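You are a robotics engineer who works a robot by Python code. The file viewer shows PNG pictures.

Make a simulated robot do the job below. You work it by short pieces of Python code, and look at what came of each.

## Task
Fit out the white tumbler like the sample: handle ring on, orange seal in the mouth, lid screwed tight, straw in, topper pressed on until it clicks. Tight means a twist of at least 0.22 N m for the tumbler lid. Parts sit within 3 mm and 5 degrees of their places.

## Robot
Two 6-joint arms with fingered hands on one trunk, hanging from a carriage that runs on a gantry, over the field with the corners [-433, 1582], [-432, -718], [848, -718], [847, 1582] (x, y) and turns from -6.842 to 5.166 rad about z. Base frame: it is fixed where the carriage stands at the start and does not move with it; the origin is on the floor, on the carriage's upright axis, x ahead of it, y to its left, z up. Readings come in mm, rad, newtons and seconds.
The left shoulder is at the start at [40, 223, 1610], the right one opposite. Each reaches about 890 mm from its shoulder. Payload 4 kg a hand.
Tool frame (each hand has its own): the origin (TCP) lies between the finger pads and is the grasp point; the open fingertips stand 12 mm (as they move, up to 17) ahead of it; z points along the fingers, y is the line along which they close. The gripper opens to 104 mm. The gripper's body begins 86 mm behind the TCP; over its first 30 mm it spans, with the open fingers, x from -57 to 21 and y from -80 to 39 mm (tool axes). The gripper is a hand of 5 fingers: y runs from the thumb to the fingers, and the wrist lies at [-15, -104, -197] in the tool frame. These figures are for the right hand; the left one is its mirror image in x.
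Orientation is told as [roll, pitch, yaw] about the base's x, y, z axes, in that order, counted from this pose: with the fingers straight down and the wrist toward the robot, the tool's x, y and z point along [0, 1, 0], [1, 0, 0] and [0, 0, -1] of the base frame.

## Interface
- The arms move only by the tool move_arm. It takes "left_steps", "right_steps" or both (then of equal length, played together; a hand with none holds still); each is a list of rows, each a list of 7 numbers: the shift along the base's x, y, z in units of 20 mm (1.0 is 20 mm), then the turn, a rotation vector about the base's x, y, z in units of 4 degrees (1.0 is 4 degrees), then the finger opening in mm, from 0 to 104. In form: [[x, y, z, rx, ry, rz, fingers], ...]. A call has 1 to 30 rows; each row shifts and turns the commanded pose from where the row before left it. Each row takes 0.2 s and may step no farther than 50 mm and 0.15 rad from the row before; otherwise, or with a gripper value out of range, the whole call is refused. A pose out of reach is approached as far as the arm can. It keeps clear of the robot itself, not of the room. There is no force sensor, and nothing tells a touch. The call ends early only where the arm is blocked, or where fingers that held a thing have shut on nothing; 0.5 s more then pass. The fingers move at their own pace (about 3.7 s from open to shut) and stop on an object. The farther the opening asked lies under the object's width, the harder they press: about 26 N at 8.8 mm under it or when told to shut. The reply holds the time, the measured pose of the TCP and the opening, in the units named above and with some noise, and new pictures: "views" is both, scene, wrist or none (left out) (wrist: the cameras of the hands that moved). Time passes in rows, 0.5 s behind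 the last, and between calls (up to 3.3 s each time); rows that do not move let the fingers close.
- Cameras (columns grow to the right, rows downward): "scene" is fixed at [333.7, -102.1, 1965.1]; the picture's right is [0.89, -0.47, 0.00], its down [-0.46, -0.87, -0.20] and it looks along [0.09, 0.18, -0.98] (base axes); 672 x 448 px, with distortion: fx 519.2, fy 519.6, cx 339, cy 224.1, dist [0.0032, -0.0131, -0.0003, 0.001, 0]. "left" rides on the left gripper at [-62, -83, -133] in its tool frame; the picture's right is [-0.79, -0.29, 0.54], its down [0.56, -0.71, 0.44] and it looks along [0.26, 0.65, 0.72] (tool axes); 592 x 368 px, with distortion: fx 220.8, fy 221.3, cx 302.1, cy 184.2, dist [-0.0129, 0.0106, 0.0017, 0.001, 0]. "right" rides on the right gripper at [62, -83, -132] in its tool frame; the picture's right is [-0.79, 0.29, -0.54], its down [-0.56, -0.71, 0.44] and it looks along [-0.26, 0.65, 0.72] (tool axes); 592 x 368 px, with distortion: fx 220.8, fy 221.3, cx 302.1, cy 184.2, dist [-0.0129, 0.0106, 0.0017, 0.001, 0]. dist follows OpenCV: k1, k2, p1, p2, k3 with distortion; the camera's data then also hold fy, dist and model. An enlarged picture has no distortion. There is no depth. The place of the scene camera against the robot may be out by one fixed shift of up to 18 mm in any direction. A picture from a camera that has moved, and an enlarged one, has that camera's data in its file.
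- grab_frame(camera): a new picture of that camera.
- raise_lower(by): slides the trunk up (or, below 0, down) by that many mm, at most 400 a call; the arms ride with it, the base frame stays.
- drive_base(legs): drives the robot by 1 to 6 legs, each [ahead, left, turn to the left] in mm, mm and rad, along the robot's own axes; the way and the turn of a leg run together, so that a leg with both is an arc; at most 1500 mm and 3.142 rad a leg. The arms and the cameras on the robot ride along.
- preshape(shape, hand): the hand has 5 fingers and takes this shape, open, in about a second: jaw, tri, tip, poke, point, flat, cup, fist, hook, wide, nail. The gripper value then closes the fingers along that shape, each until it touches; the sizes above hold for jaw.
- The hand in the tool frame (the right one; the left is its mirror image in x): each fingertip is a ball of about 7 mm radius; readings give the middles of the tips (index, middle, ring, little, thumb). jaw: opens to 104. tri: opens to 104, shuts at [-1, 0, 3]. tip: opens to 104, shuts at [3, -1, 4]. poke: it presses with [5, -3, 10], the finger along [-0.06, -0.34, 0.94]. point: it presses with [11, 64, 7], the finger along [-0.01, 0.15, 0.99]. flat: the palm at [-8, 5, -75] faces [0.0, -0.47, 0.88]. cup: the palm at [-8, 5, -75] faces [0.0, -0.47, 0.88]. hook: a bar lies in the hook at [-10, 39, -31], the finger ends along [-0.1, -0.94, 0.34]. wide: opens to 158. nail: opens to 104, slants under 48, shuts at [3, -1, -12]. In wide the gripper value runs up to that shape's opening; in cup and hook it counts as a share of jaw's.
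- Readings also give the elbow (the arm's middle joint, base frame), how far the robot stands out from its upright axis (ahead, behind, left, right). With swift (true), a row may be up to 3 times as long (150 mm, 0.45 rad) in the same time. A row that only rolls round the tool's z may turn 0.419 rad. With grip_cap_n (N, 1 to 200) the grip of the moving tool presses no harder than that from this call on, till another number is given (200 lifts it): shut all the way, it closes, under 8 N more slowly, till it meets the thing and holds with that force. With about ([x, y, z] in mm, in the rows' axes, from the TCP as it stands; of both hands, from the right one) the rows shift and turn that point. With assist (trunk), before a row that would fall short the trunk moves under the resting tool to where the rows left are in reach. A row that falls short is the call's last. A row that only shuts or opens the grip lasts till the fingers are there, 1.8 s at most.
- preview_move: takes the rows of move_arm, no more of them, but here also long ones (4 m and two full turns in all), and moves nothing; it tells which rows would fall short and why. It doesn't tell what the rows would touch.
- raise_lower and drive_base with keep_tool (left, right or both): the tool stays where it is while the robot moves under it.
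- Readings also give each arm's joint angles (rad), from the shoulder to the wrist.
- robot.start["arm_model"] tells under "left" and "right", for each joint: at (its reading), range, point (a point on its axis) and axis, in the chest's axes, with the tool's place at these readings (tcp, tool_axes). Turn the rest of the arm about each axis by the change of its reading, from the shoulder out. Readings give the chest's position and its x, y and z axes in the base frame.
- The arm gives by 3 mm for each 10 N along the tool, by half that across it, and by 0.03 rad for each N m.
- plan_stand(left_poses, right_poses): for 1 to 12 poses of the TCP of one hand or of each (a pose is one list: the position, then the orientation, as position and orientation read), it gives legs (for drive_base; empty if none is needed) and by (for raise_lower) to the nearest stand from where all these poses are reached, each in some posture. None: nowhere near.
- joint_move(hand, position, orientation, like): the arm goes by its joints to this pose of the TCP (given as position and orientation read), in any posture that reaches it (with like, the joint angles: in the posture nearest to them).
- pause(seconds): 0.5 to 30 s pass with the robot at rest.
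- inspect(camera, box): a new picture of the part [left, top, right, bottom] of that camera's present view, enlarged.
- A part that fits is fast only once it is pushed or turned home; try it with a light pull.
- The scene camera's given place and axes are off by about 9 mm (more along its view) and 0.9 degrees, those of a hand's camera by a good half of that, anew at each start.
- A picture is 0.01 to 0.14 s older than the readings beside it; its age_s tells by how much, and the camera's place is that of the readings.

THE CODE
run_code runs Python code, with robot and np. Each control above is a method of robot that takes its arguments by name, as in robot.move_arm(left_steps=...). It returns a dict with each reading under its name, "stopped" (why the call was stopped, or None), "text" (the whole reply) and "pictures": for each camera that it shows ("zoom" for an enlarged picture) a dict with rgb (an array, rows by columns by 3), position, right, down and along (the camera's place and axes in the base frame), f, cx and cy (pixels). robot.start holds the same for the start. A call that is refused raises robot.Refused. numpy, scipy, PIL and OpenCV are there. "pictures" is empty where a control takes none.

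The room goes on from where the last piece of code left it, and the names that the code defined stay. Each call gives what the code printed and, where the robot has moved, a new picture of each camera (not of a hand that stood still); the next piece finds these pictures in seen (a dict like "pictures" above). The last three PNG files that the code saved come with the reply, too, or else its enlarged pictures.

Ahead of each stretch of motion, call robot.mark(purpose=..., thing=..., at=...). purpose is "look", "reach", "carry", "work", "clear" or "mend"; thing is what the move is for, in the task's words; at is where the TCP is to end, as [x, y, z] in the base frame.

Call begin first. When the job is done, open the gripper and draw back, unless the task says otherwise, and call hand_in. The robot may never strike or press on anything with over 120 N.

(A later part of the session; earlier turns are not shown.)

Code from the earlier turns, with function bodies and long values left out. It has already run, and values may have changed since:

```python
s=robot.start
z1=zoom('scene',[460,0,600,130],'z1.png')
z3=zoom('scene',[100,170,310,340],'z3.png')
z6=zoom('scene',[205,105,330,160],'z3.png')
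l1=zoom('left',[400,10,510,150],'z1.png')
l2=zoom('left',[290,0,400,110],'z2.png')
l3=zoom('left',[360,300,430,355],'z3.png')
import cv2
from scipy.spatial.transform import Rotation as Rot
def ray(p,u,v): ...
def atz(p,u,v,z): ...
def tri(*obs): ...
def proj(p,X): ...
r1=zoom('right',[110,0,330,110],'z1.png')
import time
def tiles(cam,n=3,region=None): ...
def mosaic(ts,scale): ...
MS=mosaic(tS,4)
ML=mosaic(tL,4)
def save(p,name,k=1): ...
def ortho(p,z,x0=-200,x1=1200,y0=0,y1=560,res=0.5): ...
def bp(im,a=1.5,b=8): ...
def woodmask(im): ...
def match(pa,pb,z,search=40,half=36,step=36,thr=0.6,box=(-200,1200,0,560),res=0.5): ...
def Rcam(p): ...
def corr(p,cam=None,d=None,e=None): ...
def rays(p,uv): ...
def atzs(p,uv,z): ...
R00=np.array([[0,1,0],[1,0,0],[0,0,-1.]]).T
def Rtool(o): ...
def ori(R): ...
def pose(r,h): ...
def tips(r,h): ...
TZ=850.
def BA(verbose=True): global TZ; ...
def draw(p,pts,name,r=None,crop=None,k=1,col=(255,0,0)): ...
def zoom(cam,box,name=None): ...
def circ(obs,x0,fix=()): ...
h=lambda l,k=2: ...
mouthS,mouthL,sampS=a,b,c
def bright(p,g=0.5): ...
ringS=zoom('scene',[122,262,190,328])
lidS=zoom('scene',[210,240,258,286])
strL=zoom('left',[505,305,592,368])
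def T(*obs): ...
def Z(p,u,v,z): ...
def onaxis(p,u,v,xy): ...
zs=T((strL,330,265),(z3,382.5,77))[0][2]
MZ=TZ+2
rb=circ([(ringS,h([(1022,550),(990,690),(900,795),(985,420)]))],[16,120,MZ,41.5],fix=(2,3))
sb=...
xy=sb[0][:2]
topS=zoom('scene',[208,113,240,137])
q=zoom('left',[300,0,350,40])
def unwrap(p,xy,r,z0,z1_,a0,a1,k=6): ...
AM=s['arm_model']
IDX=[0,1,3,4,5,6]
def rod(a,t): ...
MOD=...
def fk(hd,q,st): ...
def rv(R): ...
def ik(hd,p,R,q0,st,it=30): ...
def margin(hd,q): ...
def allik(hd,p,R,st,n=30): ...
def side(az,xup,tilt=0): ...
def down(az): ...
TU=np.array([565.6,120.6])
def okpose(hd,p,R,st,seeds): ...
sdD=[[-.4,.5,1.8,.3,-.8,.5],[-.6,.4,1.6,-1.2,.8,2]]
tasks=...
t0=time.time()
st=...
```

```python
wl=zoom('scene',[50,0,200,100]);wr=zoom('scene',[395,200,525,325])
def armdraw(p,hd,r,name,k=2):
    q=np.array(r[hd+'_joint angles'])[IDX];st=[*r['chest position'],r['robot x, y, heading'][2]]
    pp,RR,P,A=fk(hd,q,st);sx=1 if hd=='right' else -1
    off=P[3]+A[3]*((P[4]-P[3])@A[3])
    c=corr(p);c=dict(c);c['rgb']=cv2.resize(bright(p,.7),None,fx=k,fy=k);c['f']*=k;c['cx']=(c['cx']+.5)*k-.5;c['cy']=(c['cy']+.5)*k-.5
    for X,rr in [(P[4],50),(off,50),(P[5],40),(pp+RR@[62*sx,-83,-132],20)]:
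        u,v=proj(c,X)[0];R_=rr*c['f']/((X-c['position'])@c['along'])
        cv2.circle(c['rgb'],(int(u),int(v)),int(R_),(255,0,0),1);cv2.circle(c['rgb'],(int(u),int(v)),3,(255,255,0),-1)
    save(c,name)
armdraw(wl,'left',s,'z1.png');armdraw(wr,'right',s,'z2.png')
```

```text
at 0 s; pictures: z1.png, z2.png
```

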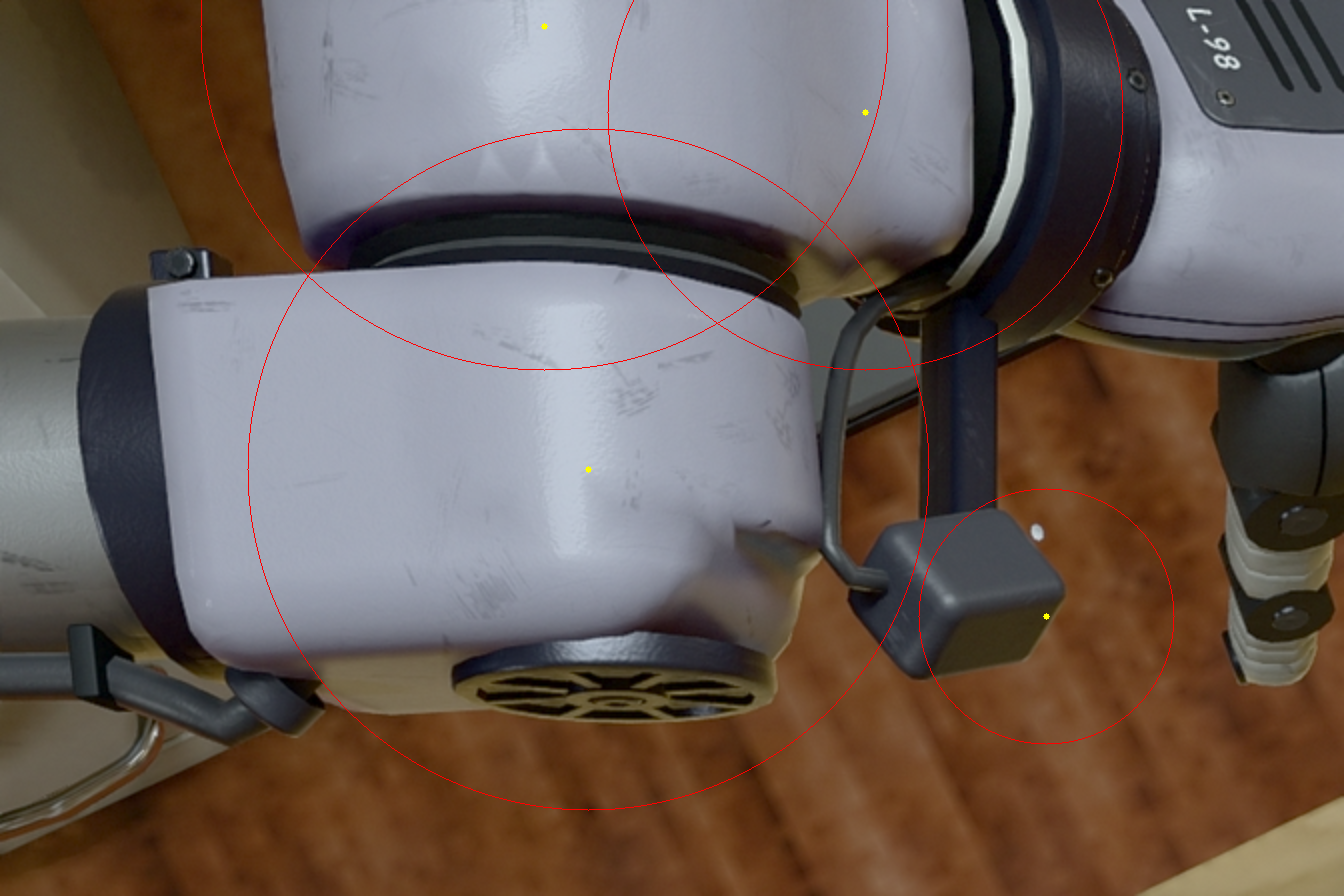

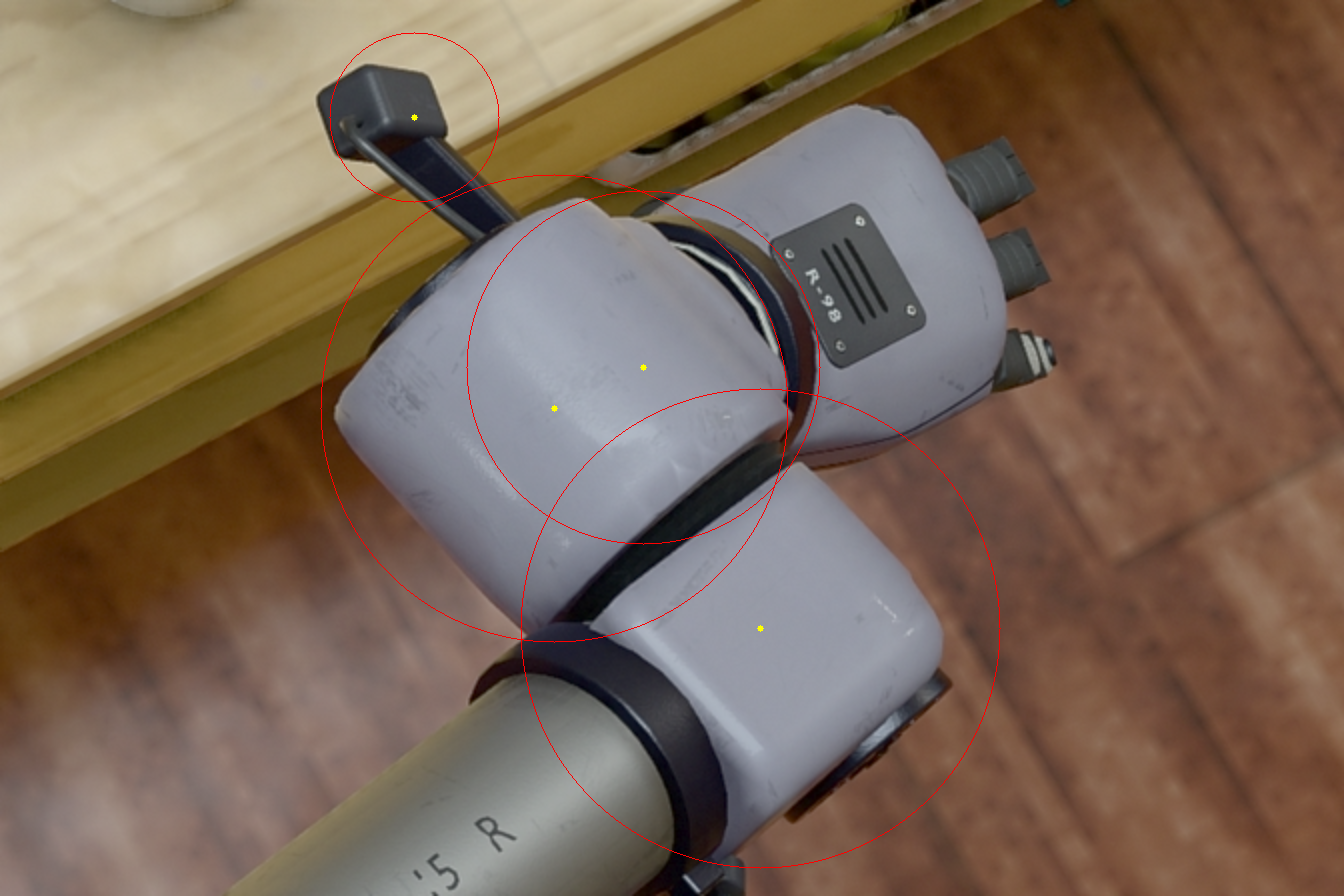

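```python
from scipy.ndimage import gaussian_filter1d
def spheres(hd,q,st,op=104):
    pp,RR,P,A=fk(hd,q,st);sx=1 if hd=='right' else -1
    off=P[3]+A[3]*((P[4]-P[3])@A[3])
    S=[('wrist',P[4],48),('wrist2',off,48),('j7',P[5],42),('elbow',P[2],70)]
    for t in(0,.25,.5,.75): S.append(('fore',P[3]+(off-P[3])*t,42))
    for t in(0,.33,.66): S.append(('upper',P[1]+(P[2]-P[1])*t,70))
    g=op/2+7
    for n,c,r in [('cam',(66,-92,-142),18),('camarm',(40,-75,-140),10),('palm',(-15,-45,-120),36),('palm',(0,-10,-85),22),('palm',(-35,-10,-85),22),('palm',(3,18,-70),18),('palm',(-40,18,-70),18),
        ('thumb',(0,-50,-75),17),('thumb',(0,-(g+60)/2,-38),11),('ttip',(0,-g,3),7),('itip',(9,g,4),7),('mtip',(-10,g,4),7),('rtip',(-29,g,0),7),('ltip',(-52,g,-15),7),('fing',(12,(g+55)/2,-35),10),('fing',(-20,(g+55)/2,-35),10),('fing',(-51,(g+45)/2,-45),10)]:
        S.append((n,pp+RR@(np.array(c)*[sx,1,1]),r))
    return S
def dbox(c,lo,hi):
    d=np.maximum(np.array(lo)-c,c-np.array(hi));return np.linalg.norm(np.maximum(d,0))+min(d.max(),0)
def dcyl(c,xy,r,z0,z1_):
    d=np.array([np.hypot(c[0]-xy[0],c[1]-xy[1])-r,max(z0-c[2],c[2]-z1_)]);return np.linalg.norm(np.maximum(d,0))+min(d.max(),0)
OBS={'table':lambda c:dbox(c,(-109,13,0),(1188,529,862)),'tumbler':lambda c:dcyl(c,TU,37,860,1060),'sample':lambda c:dcyl(c,(895,190),80,860,1165),
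'lid':lambda c:dcyl(c,(188,125),41,860,893),'straw':lambda c:dbox(c,(5,246,860),(265,270,886)),'topper':lambda c:dcyl(c,(302,420),13,860,882),'bar':lambda c:dcyl(c,(14,194.5),6,860,955),'ring':lambda c:dcyl(c,(16,121),42,860,875),'seal':lambda c:dcyl(c,(457,308),30,860,866)}
def plan(wps,v=36,w=0.13,rnd=12,ease=2.5):
    # wps: list of (p,R,grip); returns dense poses, one per row, corners rounded
    P=[];Q=[];G=[]
    for (p0,R0,g0),(p1,R1,g1) in zip(wps[:-1],wps[1:]):
        p0=np.array(p0,float);p1=np.array(p1,float);r=rv(R1@R0.T)
        n=max(2,int(np.hypot(np.linalg.norm(p1-p0),np.linalg.norm(r)*100)))
        t=np.arange(n)/n
        P.append(p0+np.outer(t,p1-p0));Q.append((Rot.from_rotvec(np.outer(t,r))*Rot.from_matrix(R0)).as_quat());G.append(g0+t*(g1-g0))
    P.append([p1]);Q.append([Rot.from_matrix(R1).as_quat()]);G.append([g1])
    P=np.vstack(P);Q=np.vstack(Q);G=np.concatenate(G)
    for i in range(1,len(Q)):
        if Q[i]@Q[i-1]<0: Q[i]*=-1
    D=np.c_[P,Q,G]
    if rnd and len(wps)>2:
        D=np.pad(D,((4*rnd,4*rnd),(0,0)),'edge');D=gaussian_filter1d(D,rnd,axis=0,mode='nearest',truncate=3)
    Rs=Rot.from_quat(D[:,3:7])
    c=np.maximum(np.linalg.norm(np.diff(D[:,:3],axis=0),axis=1)/v,(Rs[1:]*Rs[:-1].inv()).magnitude()/w)+1e-9
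    c=np.r_[0,np.cumsum(c)];n=1
    while True:
        k=np.arange(n);sp=np.minimum(1,np.minimum(k+1,n-k)/ease)
        if sp.sum()>=c[-1]: break
        n+=1
    u=np.cumsum(sp)/sp.sum()*c[-1]
    E=np.c_[tuple(np.interp(u,c,D[:,j]) for j in range(8))]
    return [(e[:3],Rot.from_quat(e[3:7]).as_matrix(),float(e[7])) for e in E]
def sim(hd,poses,q0,st,held=(),other=None,skip=(),quiet=False):
    q=np.array(q0);mm=(9,);ms=9;cl={};mdq=0;Qs=[]
    for i,(p,R,g) in enumerate(poses):
        q2,sv=ik(hd,p,R,q,st)
        if q2 is None: print('IK fails at',i,p);return None
        mdq=max(mdq,np.abs(q2-q).max());q=q2;Qs.append(q);ms=min(ms,sv)
        mm=min(mm,(round(float(margin(hd,q)),2),i,tuple(q.round(2).tolist())))
        S=spheres(hd,q,st,g)+[('held',p+R@np.array(c),r) for c,r in held]
        for o,f in OBS.items():
            if o in skip: continue
            d=min((round(float(f(c)-r),1),n,i) for n,c,r in S);cl[o]=min(cl.get(o,(1e9,)),d)
        if other is not None:
            d=min((round(float(np.linalg.norm(c-c2)-r-r2),1),n+'/'+n2,i) for n,c,r in S for n2,c2,r2 in other);cl['other']=min(cl.get('other',(1e9,)),d)
    if not quiet: print(hd,len(poses),'rows; margin',mm,'sv',round(ms,2),'maxdq',round(mdq,2),'end',q,'\n   ',{k:v for k,v in cl.items() if v[0]<45})
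    return q
def twistrange(st):
    m,q0=okpose('left',[*TU,1060],down(-80),st,sdD);out=[]
    if m<0: return (0,0)
    for sg in(1,-1):
        q=q0;a=-80
        while abs(a+80)<250:
            q2,sv=ik('left',np.array([*TU,1060]),down(a+sg*10),q,st)
            if q2 is None or margin('left',q2)<.06 or sv<.08: break
            q=q2;a+=sg*10
        out.append(a)
    return tuple(out)
tasks['ringpick']=[('left',[14,194.5,935],side(a,-1),[[-.9,.28,1.2,-.7,1.47,1.88]]) for a in(280,300)]
tasks['ringplace']=[('left',[493,133,970],side(a,1),[[-.06,.07,1.2,-1.24,1.08,-.5]]) for a in(-19,-39)]
tasks['hold']=[('right',[566,121,985],side(a,1),[[.3,0,1,1.5,-.8,-.3]]) for a in(90,110,130)]
tasks.pop('strawB',0)
for st in [[100,-50,1380,.4],[100,-100,1400,.4],[130,-100,1400,.5],[150,-100,1420,.5],[150,-150,1400,.6],[100,-50,1400,.25],[130,-60,1420,.35],[180,-120,1420,.55],[150,-100,1400,.4]]:
    print(st,twistrange(st),{k:[round(float(okpose(a,b,c,st,d)[0]),2) for a,b,c,d in v] for k,v in tasks.items()})
```

```text
[100, -50, 1380, 0.4] (-50, -80) {'ringpick': [0.19, 0.08], 'ringplace': [0.4, 0.27], 'hold': [0.19, 0.37, 0.45], 'seal': [0.62, 0.27], 'mouth': [0.05], 'lid': [0.27, 0.33, 0.08], 'straw': [0.29], 'ins': [0.32, 0.16], 'topper': [0.75, 0.48]}
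[100, -100, 1400, 0.4] (-40, -80) {'ringpick': [0.33, 0.2], 'ringplace': [0.49, 0.22], 'hold': [0.11, 0.27, 0.35], 'seal': [0.68, 0.42], 'mouth': [0.19], 'lid': [0.36, 0.43, 0.12], 'straw': [0.33], 'ins': [0.44, 0.39], 'topper': [0.69, 0.64]}
[130, -100, 1400, 0.5] (0, 0) {'ringpick': [0.29, 0.25], 'ringplace': [0.45, 0.16], 'hold': [0.14, 0.31, 0.42], 'seal': [0.62, 0.35], 'mouth': [0.11], 'lid': [0.29, 0.43, 0.23], 'straw': [0.24], 'ins': [0.35, 0.25], 'topper': [0.66, 0.65]}
[150, -100, 1420, 0.5] (0, 0) {'ringpick': [0.2, 0.32], 'ringplace': [0.46, 0.16], 'hold': [0.14, 0.3, 0.4], 'seal': [0.66, 0.38], 'mouth': [0.13], 'lid': [0.36, 0.38, 0.2], 'straw': [0.3], 'ins': [0.35, 0.29], 'topper': [0.7, 0.68]}
[150, -150, 1400, 0.6] (0, 0) {'ringpick': [0.12, 0.34], 'ringplace': [0.4, 0.06], 'hold': [0.08, 0.26, 0.39], 'seal': [0.59, 0.41], 'mouth': [0.17], 'lid': [0.22, 0.53, 0.32], 'straw': [0.14], 'ins': [0.28, 0.31], 'topper': [0.54, 0.77]}
[100, -50, 1400, 0.25] (-40, -80) {'ringpick': [0.16, 0.08], 'ringplace': [0.51, 0.37], 'hold': [0.1, 0.24, 0.3], 'seal': [0.78, 0.45], 'mouth': [0.2], 'lid': [0.46, 0.27, -0.03], 'straw': [0.57], 'ins': [0.56, 0.28], 'topper': [0.62, 0.5]}
[130, -60, 1420, 0.35] (-40, -80) {'ringpick': [0.28, 0.19], 'ringplace': [0.47, 0.28], 'hold': [0.15, 0.29, 0.36], 'seal': [0.73, 0.4], 'mouth': [0.15], 'lid': [0.48, 0.28, 0.11], 'straw': [0.48], 'ins': [0.46, 0.28], 'topper': [0.71, 0.56]}
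[180, -120, 1420, 0.55] (0, 0) {'ringpick': [0.09, 0.23], 'ringplace': [0.44, 0.1], 'hold': [0.09, 0.25, 0.36], 'seal': [0.63, 0.44], 'mouth': [0.16], 'lid': [0.38, 0.36, 0.18], 'straw': [0.28], 'ins': [0.32, 0.35], 'topper': [0.65, 0.67]}
[150, -100, 1400, 0.4] (0, 0) {'ringpick': [0.25, 0.18], 'ringplace': [0.55, 0.21], 'hold': [0.03, 0.19, 0.29], 'seal': [0.7, 0.5], 'mouth': [0.18], 'lid': [0.49, 0.26, 0.09], 'straw': [0.45], 'ins': [0.47, 0.29], 'topper': [0.65, 0.58]}
at 0 s; pictures: none, as the robot has not moved
```

```python
for st in ([100,-100,1400,.4],):
    for a in range(60,-241,-30): print(st,a,[(q,float(v)) for q,v in allik('left',[*TU,1060],down(a),st)])
```

```text
[100, -100, 1400, 0.4] 60 []
[100, -100, 1400, 0.4] 30 []
[100, -100, 1400, 0.4] 0 []
[100, -100, 1400, 0.4] -30 [(array([ 0.39, -0.16,  1.72, -2.8 ,  1.68,  2.36]), 0.441)]
[100, -100, 1400, 0.4] -60 [(array([ 0.53, -0.11,  1.46, -2.59,  1.83,  1.94]), 0.469)]
[100, -100, 1400, 0.4] -90 []
[100, -100, 1400, 0.4] -120 []
[100, -100, 1400, 0.4] -150 []
[100, -100, 1400, 0.4] -180 []
[100, -100, 1400, 0.4] -210 []
[100, -100, 1400, 0.4] -240 []
at 0 s; pictures: none, as the robot has not moved
```

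```python
sd1=[[-.3,.3,1.8,.3,-.8,.5]]
def twistrange(st,step=15):
    m,q0=okpose('left',[*TU,1060],down(-60),st,sd1);out=[]
    if m<0.06: return (0,0)
    for sg in(1,-1):
        q=q0;a=-60
        while abs(a+60)<250:
            q2,sv=ik('left',np.array([*TU,1060]),down(a+sg*step),q,st)
            if q2 is None or margin('left',q2)<.06 or sv<.08: break
            q=q2;a+=sg*step
        out.append(a)
    return tuple(out)
tasks={
'ringplace':[('left',[493,133,972],side(a,1),[[-.06,.07,1.2,-1.24,1.08,-.5]]) for a in(-20,-39)],
'hold':[('right',[566,121,985],side(a,1,10),[[.3,0,1,1.5,-.8,-.3]]) for a in(70,90,110)],
'seal':[('left',[457,308,870],down(a),sd1) for a in(-45,0)],
'mouth':[('left',[566,121,1130],down(a),sd1) for a in(-45,)],
'lid':[('left',[188,125,878],down(a),sd1) for a in(-90,-45)],
'straw':[('left',[240,260,882],down(a),sd1) for a in(-90,)],
'ins':[('left',[566,121,1330],side(a,1),[[-.06,.6,1.8,-1.24,1.08,-.5]]) for a in(-60,-30)],
'topper':[('left',[302,420,875],down(a),sd1) for a in(-90,-45)]}
rng=np.random.default_rng(1);res=[];t0=time.time()
while time.time()-t0<100:
    st=[int(rng.uniform(80,380)),int(rng.uniform(-200,250)),int(rng.uniform(1460,1600)),round(rng.uniform(-.5,.7),2)]
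    d={}
    for k,v in tasks.items():
        d[k]=[round(float(okpose(a,b,c,st,e)[0]),2) for a,b,c,e in v]
        if max(d[k])<.08: break
    else:
        tw=twistrange(st);res.append((min(min(max(x) for x in d.values()),(tw[0]-tw[1])/700),st,tw,d))
res.sort(key=lambda r:-r[0]);print(len(res))
for r in res[:15]: print(r)
```

```text
181
(0.12857142857142856, [97, -71, 1565, 0.16], (-15, -105), {'ringplace': [0.28, -9.0], 'hold': [0.13, 0.08, -9.0], 'seal': [0.52, 0.54], 'mouth': [0.17], 'lid': [0.42, 0.41], 'straw': [0.63], 'ins': [0.07, 0.7], 'topper': [0.29, 0.48]})
(0.12, [82, -157, 1523, 0.32], (-15, -120), {'ringplace': [0.12, -9.0], 'hold': [-0.03, 0.14, -9.0], 'seal': [0.25, 0.58], 'mouth': [0.22], 'lid': [0.42, 0.55], 'straw': [0.39], 'ins': [-0.13, 0.47], 'topper': [-9.0, 0.26]})
(0.12, [97, 24, 1546, -0.16], (-15, -105), {'ringplace': [0.5, 0.47], 'hold': [0.05, 0.12, -9.0], 'seal': [0.59, 0.53], 'mouth': [0.23], 'lid': [0.23, 0.13], 'straw': [0.45], 'ins': [0.51, 0.49], 'topper': [0.61, 0.29]})
(0.12, [134, -19, 1566, -0.05], (-15, -105), {'ringplace': [0.5, 0.35], 'hold': [0.07, 0.12, -9.0], 'seal': [0.57, 0.5], 'mouth': [0.23], 'lid': [0.34, 0.25], 'straw': [0.49], 'ins': [0.38, 0.52], 'topper': [0.55, 0.38]})
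(0.11, [95, -63, 1553, 0.07], (-15, -105), {'ringplace': [0.42, -9.0], 'hold': [0.09, 0.11, -9.0], 'seal': [0.59, 0.58], 'mouth': [0.25], 'lid': [0.44, 0.36], 'straw': [0.69], 'ins': [0.16, 0.74], 'topper': [0.43, 0.48]})
(0.10714285714285714, [195, 26, 1590, -0.22], (-30, -105), {'ringplace': [0.46, 0.42], 'hold': [0.08, 0.12, -9.0], 'seal': [0.42, 0.01], 'mouth': [0.16], 'lid': [0.22, 0.18], 'straw': [0.3], 'ins': [0.59, 0.31], 'topper': [0.46, 0.29]})
(0.10714285714285714, [91, -66, 1547, 0.18], (-30, -105), {'ringplace': [0.39, -9.0], 'hold': [0.13, 0.18, -9.0], 'seal': [0.59, 0.52], 'mouth': [0.12], 'lid': [0.39, 0.38], 'straw': [0.57], 'ins': [0.07, 0.66], 'topper': [0.39, 0.53]})
(0.10714285714285714, [172, -13, 1593, -0.07], (-30, -105), {'ringplace': [0.42, 0.25], 'hold': [0.11, 0.09, -9.0], 'seal': [0.5, 0.35], 'mouth': [0.2], 'lid': [0.33, 0.24], 'straw': [0.45], 'ins': [0.45, 0.47], 'topper': [0.51, 0.37]})
(0.10714285714285714, [106, -147, 1512, 0.21], (0, -75), {'ringplace': [0.44, -9.0], 'hold': [0.01, 0.03, 0.12], 'seal': [0.55, 0.64], 'mouth': [0.22], 'lid': [0.57, 0.37], 'straw': [0.56], 'ins': [-0.03, 0.65], 'topper': [0.14, 0.44]})
(0.10714285714285714, [231, -98, 1576, 0.19], (-15, -90), {'ringplace': [0.42, 0.19], 'hold': [0.05, 0.08, 0.13], 'seal': [0.58, 0.47], 'mouth': [0.24], 'lid': [0.37, 0.22], 'straw': [0.55], 'ins': [0.14, 0.54], 'topper': [0.34, 0.42]})
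(0.10714285714285714, [254, -74, 1599, 0.1], (-15, -90), {'ringplace': [0.35, 0.12], 'hold': [0.08, 0.1, 0.14], 'seal': [0.51, 0.36], 'mouth': [0.25], 'lid': [0.33, 0.21], 'straw': [0.47], 'ins': [0.3, 0.45], 'topper': [0.34, 0.38]})
(0.10714285714285714, [119, 30, 1557, -0.17], (-30, -105), {'ringplace': [0.48, 0.47], 'hold': [0.06, 0.12, -9.0], 'seal': [0.56, 0.45], 'mouth': [0.19], 'lid': [0.21, 0.13], 'straw': [0.41], 'ins': [0.56, 0.44], 'topper': [0.57, 0.27]})
(0.10714285714285714, [81, -99, 1530, 0.27], (-30, -105), {'ringplace': [0.34, -9.0], 'hold': [0.13, 0.18, 0.08], 'seal': [0.51, 0.51], 'mouth': [0.11], 'lid': [0.43, 0.45], 'straw': [0.44], 'ins': [-0.03, 0.56], 'topper': [0.2, 0.51]})
(0.10714285714285714, [252, -89, 1593, 0.11], (-15, -90), {'ringplace': [0.36, 0.12], 'hold': [0.05, 0.08, 0.12], 'seal': [0.51, 0.37], 'mouth': [0.24], 'lid': [0.33, 0.2], 'straw': [0.47], 'ins': [0.28, 0.46], 'topper': [0.31, 0.37]})
(0.10714285714285714, [95, 22, 1563, -0.07], (-30, -105), {'ringplace': [0.47, 0.33], 'hold': [0.13, 0.04, -9.0], 'seal': [0.62, 0.48], 'mouth': [0.13], 'lid': [0.22, 0.15], 'straw': [0.56], 'ins': [0.37, 0.59], 'topper': [0.62, 0.39]})
at 0 s; pictures: none, as the robot has not moved
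```

```python
def rng1(hd,p,Rf,st,seeds,a0s,step=15,mg=.05):
    best=(0,0,0)
    for a0 in a0s:
      for bi,sd in enumerate(seeds):
        m,q0=okpose(hd,p,Rf(a0),st,[sd]);out=[]
        if m<mg: continue
        for sg in(1,-1):
            q=q0;a=a0
            while abs(a-a0)<300:
                q2,sv=ik(hd,np.array(p,float),Rf(a+sg*step),q,st)
                if q2 is None or margin(hd,q2)<mg or sv<.08: break
                q=q2;a+=sg*step
            out.append(a)
        if out[0]-out[1]>best[0]-best[1]: best=(out[0],out[1],int(np.sign(q0[4])))
    return best
sd2=[[0,.3,1.5,.5,-1.2,-.5],[0,.3,1.5,-2.6,1.2,2.3]]
for z in(1500,1560,1620):
  for dx in(250,350,450,530):
    print(z,dx,[ (dy,rng1('left',[dx,dy,1060],down,[0,0,z,0],sd2,[-45,-90])) for dy in(0,60,120,180,240)])
print('hold')
for tilt in(10,35):
 for z in(1500,1560,1620):
  for dx in(250,350,450,530):
    print(tilt,z,dx,[ (dy,rng1('right',[dx,dy,985],lambda a:side(a,1,tilt),[0,0,z,0],[[.3,0,1,1.5,-.8,-.3],[.4,-.2,.6,-1.2,.85,2.2]],[90,120])) for dy in(0,60,120,180)])
```

```text
1500 250 [(0, (0, 0, 0)), (60, (-45, -90, 1)), (120, (-30, -105, 1)), (180, (-45, -105, 1)), (240, (-45, -120, 1))]
1500 350 [(0, (-75, -90, 1)), (60, (-45, -90, 1)), (120, (-30, -105, 1)), (180, (-30, -105, 1)), (240, (15, -90, -1))]
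1500 450 [(0, (-60, -120, 1)), (60, (-45, -105, 1)), (120, (-30, -105, 1)), (180, (-15, -90, -1)), (240, (30, -90, -1))]
1500 530 [(0, (-60, -135, 1)), (60, (-45, -135, 1)), (120, (-30, -120, 1)), (180, (-15, -120, 1)), (240, (105, -90, -1))]
1560 250 [(0, (-75, -105, 1)), (60, (-45, -105, 1)), (120, (-30, -120, 1)), (180, (-30, -120, 1)), (240, (15, -105, -1))]
1560 350 [(0, (-60, -120, 1)), (60, (-45, -120, 1)), (120, (-30, -120, 1)), (180, (-30, -120, 1)), (240, (15, -105, -1))]
1560 450 [(0, (-60, -135, 1)), (60, (-45, -135, 1)), (120, (-30, -120, 1)), (180, (0, -105, -1)), (240, (120, -105, -1))]
1560 530 [(0, (-60, -120, 1)), (60, (-45, -135, -1)), (120, (-15, -135, -1)), (180, (30, -135, -1)), (240, (150, -135, -1))]
1620 250 [(0, (-60, -105, 1)), (60, (-45, -120, 1)), (120, (-30, -120, 1)), (180, (-15, -135, 1)), (240, (30, -120, -1))]
1620 350 [(0, (-60, -120, 1)), (60, (-45, -135, 1)), (120, (-30, -135, 1)), (180, (-15, -135, 1)), (240, (45, -105, -1))]
1620 450 [(0, (-60, -135, 1)), (60, (-60, -165, -1)), (120, (-30, -180, -1)), (180, (15, -135, -1)), (240, (150, -120, -1))]
1620 530 [(0, (-45, -90, 1)), (60, (-45, -105, -1)), (120, (0, -105, -1)), (180, (105, -105, -1)), (240, (120, -105, -1))]
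hold
10 1500 250 [(0, (150, 45, -1)), (60, (150, 75, -1)), (120, (165, 105, 1)), (180, (150, 120, 1))]
10 1500 350 [(0, (150, 45, -1)), (60, (150, 75, -1)), (120, (135, 90, 1)), (180, (135, 120, 1))]
10 1500 450 [(0, (120, 60, -1)), (60, (120, 75, -1)), (120, (120, 90, -1)), (180, (0, 0, 0))]
10 1500 530 [(0, (105, 45, -1)), (60, (90, 60, -1)), (120, (90, 75, -1)), (180, (0, 0, 0))]
10 1560 250 [(0, (150, 60, -1)), (60, (150, 45, -1)), (120, (135, 75, -1)), (180, (135, 120, 1))]
10 1560 350 [(0, (120, 60, -1)), (60, (120, 60, -1)), (120, (120, 60, -1)), (180, (120, 105, -1))]
10 1560 450 [(0, (105, 60, -1)), (60, (90, 60, -1)), (120, (90, 60, -1)), (180, (0, 0, 0))]
10 1560 530 [(0, (0, 0, 0)), (60, (0, 0, 0)), (120, (0, 0, 0)), (180, (0, 0, 0))]
10 1620 250 [(0, (120, 60, -1)), (60, (120, 60, -1)), (120, (120, 60, -1)), (180, (105, 90, -1))]
10 1620 350 [(0, (90, 60, -1)), (60, (90, 60, -1)), (120, (0, 0, 0)), (180, (0, 0, 0))]
10 1620 450 [(0, (0, 0, 0)), (60, (0, 0, 0)), (120, (0, 0, 0)), (180, (0, 0, 0))]
10 1620 530 [(0, (0, 0, 0)), (60, (0, 0, 0)), (120, (0, 0, 0)), (180, (0, 0, 0))]
35 1500 250 [(0, (165, 75, 1)), (60, (180, 90, 1)), (120, (180, 120, 1)), (180, (0, 0, 0))]
35 1500 350 [(0, (180, 75, 1)), (60, (165, 90, 1)), (120, (165, 105, 1)), (180, (0, 0, 0))]
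35 1500 450 [(0, (150, 90, -1)), (60, (135, 75, 1)), (120, (135, 90, 1)), (180, (135, 120, 1))]
35 1500 530 [(0, (120, 75, -1)), (60, (120, 75, 1)), (120, (120, 90, 1)), (180, (0, 0, 0))]
35 1560 250 [(0, (195, 75, 1)), (60, (180, 90, 1)), (120, (165, 105, 1)), (180, (0, 0, 0))]
35 1560 350 [(0, (165, 75, -1)), (60, (150, 90, 1)), (120, (150, 105, 1)), (180, (135, 120, 1))]
35 1560 450 [(0, (135, 75, -1)), (60, (120, 75, 1)), (120, (120, 90, 1)), (180, (0, 0, 0))]
35 1560 530 [(0, (105, 75, -1)), (60, (105, 75, 1)), (120, (0, 0, 0)), (180, (0, 0, 0))]
35 1620 250 [(0, (165, 60, -1)), (60, (165, 90, -1)), (120, (150, 105, 1)), (180, (135, 120, 1))]
35 1620 350 [(0, (135, 60, -1)), (60, (135, 75, 1)), (120, (120, 90, 1)), (180, (0, 0, 0))]
35 1620 450 [(0, (105, 60, -1)), (60, (105, 75, -1)), (120, (105, 90, -1)), (180, (0, 0, 0))]
35 1620 530 [(0, (90, 75, -1)), (60, (0, 0, 0)), (120, (0, 0, 0)), (180, (0, 0, 0))]
at 0 s; pictures: none, as the robot has not moved
```

```python
sdP=[[0,.1,1.6,-2.4,1.4,2.0]]
def tw2(st,step=5):
    return rng1('left',[*TU,1060],down,st,sdP,[-70],step=step,mg=.05)
tasks={
'ringplace':[('left',[493,133,972],side(a,1),[[-.06,.07,1.2,-1.24,1.08,-.5]]) for a in(-25,-39)],
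'hold':[('right',[566,121,990],side(a,1,15),[[.3,0,1,1.5,-.8,-.3]]) for a in(105,115)],
'seal':[('left',[457,308,870],down(a),sdP) for a in(-60,-45)],
'mouth':[('left',[566,121,1130],down(a),sdP) for a in(-60,)],
'lid':[('left',[188,125,878],down(a),sdP) for a in(-90,-60,-30)],
'straw':[('left',[246,260,882],down(a),sdP) for a in(-88,)],
'ins':[('left',[566,121,1330],side(a,1),[[-.06,.6,1.8,-1.24,1.08,-.5]]) for a in(-55,-40,-25)],
'topper':[('left',[302,420,875],down(a),sdP) for a in(-90,-60)]}
res=[];t0=time.time()
while time.time()-t0<100:
    st=[int(rng.uniform(60,330)),int(rng.uniform(-200,150)),int(rng.uniform(1490,1610)),round(rng.uniform(-.3,.5),2)]
    d={}
    for k,v in tasks.items():
        d[k]=[round(float(okpose(a,b,c,st,e)[0]),2) for a,b,c,e in v]
        if max(d[k])<.1: break
    else:
        tw=tw2(st);res.append((round(min(min(max(x) for x in d.values()),(tw[0]-tw[1])/600),3),st,tw,d))
res.sort(key=lambda r:-r[0]);print(len(res))
for r in res[:15]: print(r)
```

```text
1355
(0.183, [72, -11, 1537, 0.1], (-30, -140, 1), {'ringplace': [0.45, 0.24], 'hold': [0.23, -9.0], 'seal': [0.55, 0.55], 'mouth': [0.33], 'lid': [0.54, 0.47, 0.29], 'straw': [0.77], 'ins': [0.27, 0.57, 0.6], 'topper': [0.55, 0.61]})
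(0.183, [70, 1, 1538, 0.05], (-30, -140, 1), {'ringplace': [0.48, 0.3], 'hold': [0.22, -9.0], 'seal': [0.57, 0.55], 'mouth': [0.35], 'lid': [0.52, 0.44, 0.26], 'straw': [0.73], 'ins': [0.32, 0.63, 0.64], 'topper': [0.58, 0.62]})
(0.18, [62, -113, 1499, 0.22], (-15, -135, 1), {'ringplace': [0.39, -9.0], 'hold': [0.13, 0.18], 'seal': [0.35, 0.48], 'mouth': [0.33], 'lid': [0.66, 0.55, 0.41], 'straw': [0.6], 'ins': [0.08, 0.39, 0.7], 'topper': [0.2, 0.42]})
(0.18, [126, -39, 1576, 0.09], (-20, -130, 1), {'ringplace': [0.32, -9.0], 'hold': [0.18, -9.0], 'seal': [0.47, 0.49], 'mouth': [0.44], 'lid': [0.54, 0.42, 0.28], 'straw': [0.71], 'ins': [0.29, 0.62, 0.63], 'topper': [0.39, 0.48]})
(0.175, [208, -49, 1602, 0.12], (-20, -125, 1), {'ringplace': [0.26, -9.0], 'hold': [0.16, 0.19], 'seal': [0.48, 0.49], 'mouth': [0.49], 'lid': [0.45, 0.35, 0.28], 'straw': [0.61], 'ins': [0.32, 0.66, 0.51], 'topper': [0.3, 0.38]})
(0.175, [206, 60, 1605, -0.14], (-35, -140, 1), {'ringplace': [0.42, 0.35], 'hold': [0.2, -9.0], 'seal': [0.49, 0.39], 'mouth': [0.34], 'lid': [0.34, 0.22, 0.06], 'straw': [0.41], 'ins': [0.59, 0.45, 0.34], 'topper': [0.58, 0.48]})
(0.175, [68, 5, 1546, 0.09], (-35, -140, 1), {'ringplace': [0.41, 0.16], 'hold': [0.22, -9.0], 'seal': [0.53, 0.53], 'mouth': [0.3], 'lid': [0.49, 0.47, 0.28], 'straw': [0.78], 'ins': [0.28, 0.57, 0.55], 'topper': [0.55, 0.61]})
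(0.175, [72, -28, 1537, 0.14], (-30, -135, 1), {'ringplace': [0.41, 0.11], 'hold': [0.23, -9.0], 'seal': [0.5, 0.54], 'mouth': [0.34], 'lid': [0.56, 0.49, 0.32], 'straw': [0.75], 'ins': [0.22, 0.52, 0.59], 'topper': [0.49, 0.57]})
(0.175, [113, 33, 1580, 0.05], (-35, -140, 1), {'ringplace': [0.36, 0.11], 'hold': [0.18, -9.0], 'seal': [0.53, 0.49], 'mouth': [0.27], 'lid': [0.43, 0.39, 0.22], 'straw': [0.68], 'ins': [0.35, 0.57, 0.53], 'topper': [0.57, 0.58]})
(0.175, [283, -13, 1607, 0.08], (-20, -125, 1), {'ringplace': [0.38, 0.3], 'hold': [0.17, 0.18], 'seal': [0.55, 0.49], 'mouth': [0.45], 'lid': [0.31, 0.25, 0.21], 'straw': [0.43], 'ins': [0.47, 0.44, 0.33], 'topper': [0.46, 0.46]})
(0.175, [142, -24, 1585, 0.14], (-25, -130, 1), {'ringplace': [0.28, -9.0], 'hold': [0.23, -9.0], 'seal': [0.47, 0.49], 'mouth': [0.36], 'lid': [0.54, 0.43, 0.29], 'straw': [0.72], 'ins': [0.25, 0.56, 0.62], 'topper': [0.41, 0.49]})
(0.175, [100, -127, 1523, 0.34], (-20, -125, 1), {'ringplace': [0.21, -9.0], 'hold': [0.17, 0.22], 'seal': [0.07, 0.36], 'mouth': [0.31], 'lid': [0.62, 0.6, 0.45], 'straw': [0.54], 'ins': [0.0, 0.29, 0.58], 'topper': [-9.0, 0.21]})
(0.175, [143, -50, 1583, 0.21], (-25, -130, 1), {'ringplace': [0.18, -9.0], 'hold': [0.23, 0.15], 'seal': [0.39, 0.46], 'mouth': [0.36], 'lid': [0.59, 0.47, 0.32], 'straw': [0.74], 'ins': [0.17, 0.47, 0.61], 'topper': [0.27, 0.41]})
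(0.175, [150, -21, 1586, 0.13], (-25, -130, 1), {'ringplace': [0.31, -9.0], 'hold': [0.23, 0.1], 'seal': [0.5, 0.5], 'mouth': [0.36], 'lid': [0.52, 0.41, 0.29], 'straw': [0.69], 'ins': [0.27, 0.58, 0.6], 'topper': [0.43, 0.5]})
(0.175, [160, -50, 1582, 0.19], (-20, -125, 1), {'ringplace': [0.28, -9.0], 'hold': [0.21, 0.24], 'seal': [0.46, 0.49], 'mouth': [0.39], 'lid': [0.54, 0.42, 0.33], 'straw': [0.74], 'ins': [0.2, 0.51, 0.63], 'topper': [0.34, 0.44]})
at 0 s; pictures: none, as the robot has not moved
```

```python
BAR=np.array([14,194.5]);RC=np.array([15.7,120.7])
for z_ in(1420,1460,1490):
  for al in(285,295,305,315):
    S1=[0,0,z_,0];R=side(al,1,8)
    print(z_,al,[(q,float(v),round(margin('left',q),2)) for q,v in allik('left',[*BAR,933],R,S1)])
F=rod([np.cos(np.radians(130.5)),np.sin(np.radians(130.5)),0],np.pi)
for S2 in([140,20,1565,0],[120,0,1550,0],[100,0,1535,0]):
  print(S2,tw2(S2),[(a,okpose('right',[566,121,990],side(a,1,15),S2,[[.3,0,1,1.5,-.8,-.3]])) for a in(100,110)])
  for al in(295,305,315):
    R=F@side(al,1,8)
    print('  ',al,[(q,float(v),round(margin('left',q),2)) for q,v in allik('left',[493,133,972],R,S2)])
```

```text
1420 285 [(array([-0.82,  0.54,  1.48, -1.41,  1.76, -0.88]), 0.391, np.float64(0.24)), (array([-0.85,  0.66,  1.9 ,  1.89, -1.64,  2.63]), 0.359, np.float64(0.3))]
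1420 295 [(array([-0.94,  0.69,  1.88,  2.01, -1.47,  2.55]), 0.357, np.float64(0.21)), (array([-0.9 ,  0.53,  1.48, -1.28,  1.64, -0.92]), 0.389, np.float64(0.25))]
1420 305 [(array([-0.98,  0.51,  1.48, -1.16,  1.54, -0.98]), 0.391, np.float64(0.17)), (array([-1.01,  0.7 ,  1.86,  2.14, -1.34,  2.46]), 0.36, np.float64(0.14))]
1420 315 [(array([-1.04,  0.46,  1.48, -1.04,  1.45, -1.04]), 0.395, np.float64(0.11)), (array([-1.08,  0.68,  1.83,  2.26, -1.24,  2.36]), 0.367, np.float64(0.08))]
1460 285 [(array([-0.75,  0.54,  1.74,  1.79, -1.74,  2.58]), 0.378, np.float64(0.27)), (array([-0.72,  0.48,  1.3 , -1.5 ,  1.81, -0.97]), 0.377, np.float64(0.2))]
1460 295 [(array([-0.83,  0.57,  1.72,  1.91, -1.58,  2.52]), 0.372, np.float64(0.32)), (array([-0.79,  0.47,  1.3 , -1.36,  1.7 , -1.  ]), 0.373, np.float64(0.31))]
1460 305 [(array([-0.86,  0.44,  1.29, -1.23,  1.6 , -1.04]), 0.372, np.float64(0.29)), (array([-0.9 ,  0.58,  1.7 ,  2.04, -1.45,  2.44]), 0.367, np.float64(0.25))]
1460 315 [(array([-0.93,  0.4 ,  1.29, -1.11,  1.52, -1.09]), 0.371, np.float64(0.22)), (array([-0.96,  0.57,  1.67,  2.17, -1.34,  2.36]), 0.364, np.float64(0.19))]
1490 285 [(array([-0.68,  0.47,  1.6 ,  1.71, -1.79,  2.52]), 0.366, np.float64(0.21)), (array([-0.64,  0.43,  1.15, -1.57,  1.83, -1.05]), 0.351, np.float64(0.18))]
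1490 295 [(array([-0.71,  0.42,  1.15, -1.42,  1.73, -1.07]), 0.347, np.float64(0.27)), (array([-0.75,  0.5 ,  1.58,  1.84, -1.65,  2.47]), 0.36, np.float64(0.36))]
1490 305 [(array([-0.78,  0.4 ,  1.14, -1.28,  1.65, -1.1 ]), 0.344, np.float64(0.36)), (array([-0.81,  0.51,  1.56,  1.97, -1.52,  2.41]), 0.353, np.float64(0.34))]
1490 315 [(array([-0.84,  0.36,  1.14, -1.15,  1.57, -1.14]), 0.341, np.float64(0.32)), (array([-0.87,  0.5 ,  1.54,  2.11, -1.41,  2.33]), 0.346, np.float64(0.28))]
[140, 20, 1565, 0] (-30, -125, 1) [(100, (np.float64(0.18613084496048687), array([ 0.13, -0.22,  1.01,  1.39, -0.93, -0.53]))), (110, (np.float64(0.2136734536172829), array([ 0.29, -0.19,  0.8 ,  1.38, -1.07, -0.59])))]
   295 [(array([-0.11, -0.24,  0.54,  0.  ,  1.26,  1.41]), 0.124, np.float64(0.16))]
   305 [(array([-0.11, -0.18,  0.54, -0.16,  1.23,  1.54]), 0.136, np.float64(0.22))]
   315 [(array([-0.08, -0.12,  0.49, -0.33,  1.26,  1.67]), 0.129, np.float64(0.28)), (array([-0.11,  0.07,  0.67,  2.84, -1.16, -1.26]), 0.142, np.float64(0.02))]
[120, 0, 1550, 0] (-30, -125, 1) [(100, (np.float64(0.14762227140043166), array([ 0.18, -0.25,  0.99,  1.34, -0.9 , -0.49]))), (110, (np.float64(0.1805451763220472), array([ 0.34, -0.22,  0.76,  1.36, -1.04, -0.56])))]
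   295 [(array([-0.16, -0.22,  0.73, -0.  ,  1.12,  1.44]), 0.184, np.float64(0.18))]
   305 [(array([-0.15, -0.16,  0.7 , -0.17,  1.12,  1.59]), 0.188, np.float64(0.25))]
   315 [(array([-0.12, -0.09,  0.64, -0.34,  1.16,  1.74]), 0.178, np.float64(0.31)), (array([-0.14,  0.11,  0.81,  2.84, -1.07, -1.2 ]), 0.183, np.float64(0.02))]
[100, 0, 1535, 0] (-30, -120, 1) [(100, (np.float64(0.14304207948944075), array([ 0.21, -0.26,  1.  ,  1.3 , -0.91, -0.43]))), (110, (np.float64(0.17882487294239052), array([ 0.38, -0.22,  0.76,  1.34, -1.04, -0.52])))]
   295 [(array([-0.18, -0.23,  0.84, -0.01,  1.03,  1.44]), 0.218, np.float64(0.17))]
   305 [(array([-0.17, -0.16,  0.81, -0.19,  1.03,  1.61]), 0.22, np.float64(0.24))]
   315 [(array([-0.13, -0.09,  0.75, -0.36,  1.07,  1.77]), 0.212, np.float64(0.31)), (array([-0.15,  0.11,  0.91,  2.83, -0.98, -1.16]), 0.21, np.float64(0.03))]
at 0 s; pictures: none, as the robot has not moved
```

```python
S1=[0,0,1535,0];S2=[110,15,1535,0]
def Q(r,hd): return np.array(r[hd+'_joint angles'])[IDX]
def jpath(hd,q0,q1,st,g=104,n=30): return [(*fk(hd,q0+(q1-q0)*t,st)[:2],g) for t in np.linspace(0,1,n)]
def jsim(hd,q0,q1,st,g=104,other=None):
    cl={}
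    for i,t in enumerate(np.linspace(0,1,31)):
        S=spheres(hd,q0+(q1-q0)*t,st,g)
        for o,f in OBS.items(): cl[o]=min(cl.get(o,(1e9,)),min((round(float(f(c)-r),1),n,i) for n,c,r in S))
        if other: cl['other']=min(cl.get('other',(1e9,)),min((round(float(np.linalg.norm(c-c2)-r-r2),1),n+'/'+n2,i) for n,c,r in S for n2,c2,r2 in other))
    print({k:v for k,v in cl.items() if v[0]<100});print(np.array([p for p,_,_ in jpath(hd,q0,q1,st,n=7)]).round(0).tolist())
Rp=side(303,1,8);pg=np.array([*BAR,933.])
pre=pg-65*Rp[:,2]+[0,0,65]
qpre,_=ik('left',pre,Rp,[-.78,.4,1.14,-1.28,1.65,-1.1],S1);print(pre,qpre)
jsim('left',Q(s,'left'),qpre,S1)
qg=sim('left',plan([(pre,Rp,104),(pg-35*Rp[:,2],Rp,60),(pg,Rp,45)]),qpre,S1)
Rh=side(110,1,15);ph=np.array([*TU,990.]);preh=ph-95*side(110,1,0)[:,2]+[0,0,10]
qh,_=ik('right',preh,Rh,[.3,-.2,.8,1.35,-1,-.5],S2);print(preh,qh)
jsim('right',Q(s,'right'),qh,S2)
qhold=sim('right',plan([(preh,Rh,104),(ph,Rh,104)]),qh,S2)
Rpl=F@Rp;ppl=np.array([493,133,972.+50])
qpl,_=ik('left',ppl,Rpl,[-.17,-.16,.81,-.19,1.03,1.61],S2)
ql,_=ik('left',pg+[0,0,150],Rp,qg,S1)
jsim('left',ql,qpl,S2,12,spheres('right',qhold,S2,74))
sim('left',plan([(ppl,Rpl,12),(ppl-[0,0,50],Rpl,40)]),qpl,S2,other=spheres('right',qhold,S2,74))
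```

```text
[ -21.06  248.48 1007.05] [-0.88  0.53  1.16 -1.18  1.69 -1.18]
{'table': (81.5, 'cam', 30), 'straw': (75.6, 'itip', 25), 'bar': (26.2, 'itip', 28)}
[[361.0, 384.0, 1100.0], [389.0, 425.0, 1085.0], [387.0, 433.0, 1071.0], [350.0, 403.0, 1046.0], [267.0, 345.0, 1010.0], [136.0, 286.0, 986.0], [-21.0, 248.0, 1007.0]]
left 5 rows; margin (0.27, 2, (-0.66, 0.41, 0.87, -1.35, 1.74, -1.26)) sv 0.27 maxdq 0.14 end [-0.61  0.35  0.87 -1.4   1.71 -1.22] 
    {'table': (7.4, 'cam', 4), 'straw': (41.3, 'thumb', 4), 'bar': (16.6, 'itip', 4)}
[ 598.09   31.33 1000.  ] [ 0.38 -0.05  0.84  1.43 -1.18 -0.45]
{'table': (62.7, 'itip', 0), 'tumbler': (50.6, 'ttip', 27)}
[[729.0, -53.0, 907.0], [774.0, -58.0, 932.0], [794.0, -43.0, 967.0], [781.0, -13.0, 999.0], [738.0, 18.0, 1015.0], [673.0, 36.0, 1014.0], [598.0, 31.0, 1000.0]]
right 5 rows; margin (0.19, 4, (0.31, -0.21, 0.88, 1.32, -1.08, -0.47)) sv 0.17 maxdq 0.05 end [ 0.31 -0.21  0.88  1.32 -1.08 -0.47] 
    {'tumbler': (14.2, 'palm', 4)}
{'table': (65.2, 'wrist2', 25), 'tumbler': (18.7, 'mtip', 30), 'lid': (38.7, 'wrist2', 26), 'straw': (45.3, 'wrist2', 22), 'other': (22.9, 'rtip/ttip', 30)}
[[124.0, 209.0, 1083.0], [197.0, 208.0, 1048.0], [262.0, 206.0, 1024.0], [321.0, 196.0, 1010.0], [379.0, 179.0, 1006.0], [436.0, 158.0, 1012.0], [493.0, 133.0, 1022.0]]
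left 3 rows; margin (0.17, 0, (-0.31, -0.23, 1.1, -0.22, 0.88, 1.6)) sv 0.22 maxdq 0.17 end [-0.19 -0.2   0.83 -0.16  1.04  1.55] 
    {'table': (19.6, 'wrist', 2), 'tumbler': (14.2, 'mtip', 2), 'lid': (14.0, 'wrist2', 2), 'straw': (28.6, 'wrist', 2), 'other': (24.3, 'mtip/ttip', 0)}
at 0 s; pictures: none, as the robot has not moved
```

```python
CMD={};LAST=s
def show(r):
    global LAST;LAST=r
    print('t',r['t'],'stopped',r['stopped'],'chest',r['chest position'],r['robot x, y, heading'])
    for hd in('left','right'): print(' ',hd,r[hd+'_position'],r[hd+'_orientation'],'open',r[hd+'_opening'],'q',Q(r,hd))
def stand(r): return [*r['chest position'],r['robot x, y, heading'][2]]
def q7(q): return [float(x) for x in np.insert(q,2,0)]
pre=pg-80*Rp[:,2]+[0,0,80]
qpre,_=ik('left',pre,Rp,qpre,S1);jsim('left',Q(s,'left'),qpre,S1);print(ori(Rp),np.abs(Rtool(ori(Rp))-Rp).max())
robot.mark(purpose='reach',thing='handle ring',at=pg.tolist())
r=robot.preshape(shape='tri',hand='left');print(r['left_fingertips'])
r=robot.raise_lower(by=-74);show(r)
r=robot.joint_move(hand='left',position=pre.tolist(),orientation=ori(Rp).tolist(),like=q7(qpre));show(r);print(r['text'])
```

```text
{'table': (98.5, 'cam', 30), 'straw': (88.3, 'itip', 25), 'bar': (40.9, 'itip', 27)}
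[[361.0, 384.0, 1100.0], [385.0, 423.0, 1084.0], [381.0, 431.0, 1071.0], [343.0, 402.0, 1048.0], [258.0, 348.0, 1017.0], [126.0, 293.0, 999.0], [-29.0, 261.0, 1024.0]]
[ 1.43  0.   -2.57] 3.3306690738754696e-16
[[-10.7, 57.7, 2.5], [9.8, 58.6, 4.0], [25.4, -7.3, -49.9], [41.5, -9.7, -55.4], [-0.2, -58.6, 1.9]]
t 2.4 stopped None chest [0.6, -0.0, 1536.3] [1.4, 1.4, 0.002]
  left [361.1, 384.2, 1100.1] [-0.001, -0.001, -0.001] open 103.9 q [-0.51  0.75  2.23  0.33 -1.    0.52]
  right [620.5, -67.6, 907.6] [-0.001, 0.0, -0.001] open 103.6 q [ 0.64 -0.13  0.47  2.86  0.47 -2.89]
t 6.2 stopped None chest [0.4, 0.1, 1536.3] [1.4, 1.4, 0.002]
  left [-28.8, 261.4, 1024.9] [1.435, 0.0, -2.564] open 103.8 q [-0.94  0.57  1.2  -1.13  1.69 -1.19]
  right [619.0, -68.0, 906.3] [-0.001, 0.0, -0.001] open 103.6 q [ 0.64 -0.13  0.46  2.86  0.47 -2.89]
t: 6.2
left_position: [-28.8, 261.4, 1024.9]
left_orientation: [1.435, 0.0, -2.564]
left_opening: 103.8
left_shape: tri
left_fingertips: [[-10.7, 57.7, 2.5], [9.8, 58.6, 4.0], [25.9, -6.8, -54.5], [42.2, -10.0, -61.5], [0.3, -60.4, 1.3]]
left_joint angles: [-0.939, 0.574, 0.0, 1.199, -1.131, 1.688, -1.194]
left_elbow: [-176.9, 410.1, 1338.2]
right_position: [619.0, -68.0, 906.3]
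right_orientation: [-0.001, 0.0, -0.001]
right_opening: 103.6
right_shape: jaw
right_fingertips: [[10.4, 58.2, 3.2], [-10.7, 59.1, 4.2], [-30.7, 58.5, -0.1], [-54.4, 55.2, -18.1], [0.1, -59.2, 2.7]]
right_joint angles: [0.635, -0.126, 0.0, 0.463, 2.859, 0.469, -2.89]
right_elbow: [268.5, -180.4, 1278.2]
trunk travel left (down, up): [-709.0, 91.0]
robot x, y, heading: [1.4, 1.4, 0.002]
stands out: [695.0, 253.0, 530.0, 285.0]
chest position: [0.4, 0.1, 1536.3]
chest axes: [[1.0, 0.0, 0.0], [0.0, 1.0, 0.0], [0.0, 0.0, 1.0]]
at 6 s; pictures: scene, right, left
```

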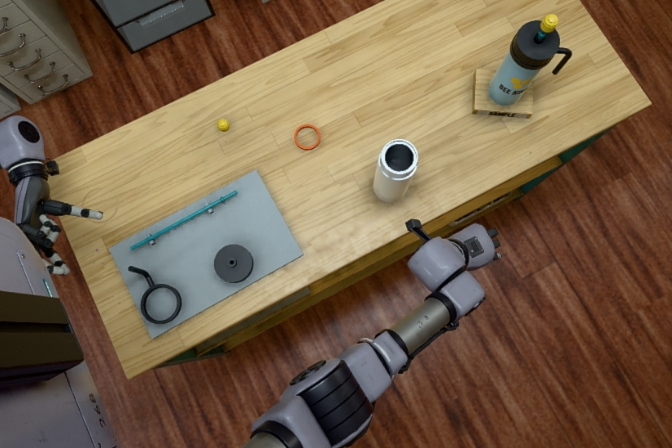

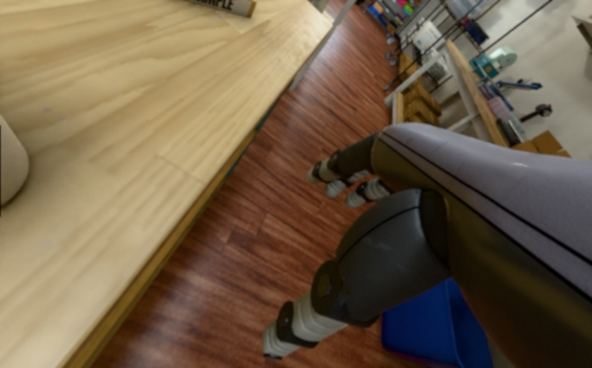

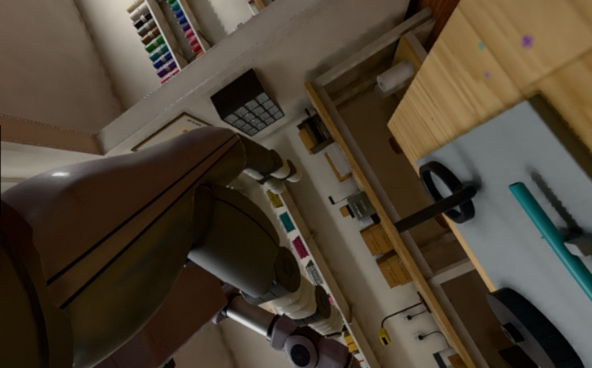

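```python
ML1=mosaic(tiles('left',3,(400,0,592,368)),3);MR1=mosaic(tiles('right',3,(0,0,330,368)),3)
m1=match(corr(MS),corr(ML1),TZ,search=20,half=24,step=12,thr=.5,box=(-140,120,100,480));m2=match(corr(MS),corr(MR1),TZ,search=20,step=24)
print(len(m1),len(m2));print(m1[::6,4:]);print(m2[::12,4:])
a=zoom('left',[385,145,490,245]);save(bright(a),'z1.png',2);ringL=a
b=zoom('left',[470,170,592,368]);save(bright(b,.6),'z2.png',2.4);lidL=b
c=zoom('scene',[20,190,120,285]);draw(corr(c),tips(LAST,'left'),'z3.png',7,k=1.5);handS1=c;R1=LAST
```

```text
35 138
[[  0.91 -58.   290.     1.29   6.57]
 [  0.97 -76.   272.     1.62   6.86]
 [  0.99 -70.   266.     1.53   6.88]
 [  0.99 -70.   260.     1.46   6.93]
 [  0.99 -76.   254.     1.55   6.92]
 [  0.98 -82.   248.     1.51   7.18]]
[[  0.85 740.   160.    -0.81   0.23]
 [  0.96 776.   136.    -1.18   0.2 ]
 [  0.97 752.   124.    -1.04   0.14]
 [  0.96 704.   112.    -1.35   0.04]
 [  0.92 908.   112.    -3.58  -0.14]
 [  0.98 872.   100.    -1.02   0.14]
 [  0.88 716.    88.    -1.29   0.09]
 [  0.94 980.    88.    -0.82   0.24]
 [  0.89 656.    64.    -1.4    0.12]
 [  0.97 788.    52.    -1.29   0.1 ]
 [  0.72 644.    40.    -1.48  -0.03]
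 [  0.94 884.    40.    -1.27   0.16]]
at 6 s; pictures: z1.png, z2.png, z3.png
```

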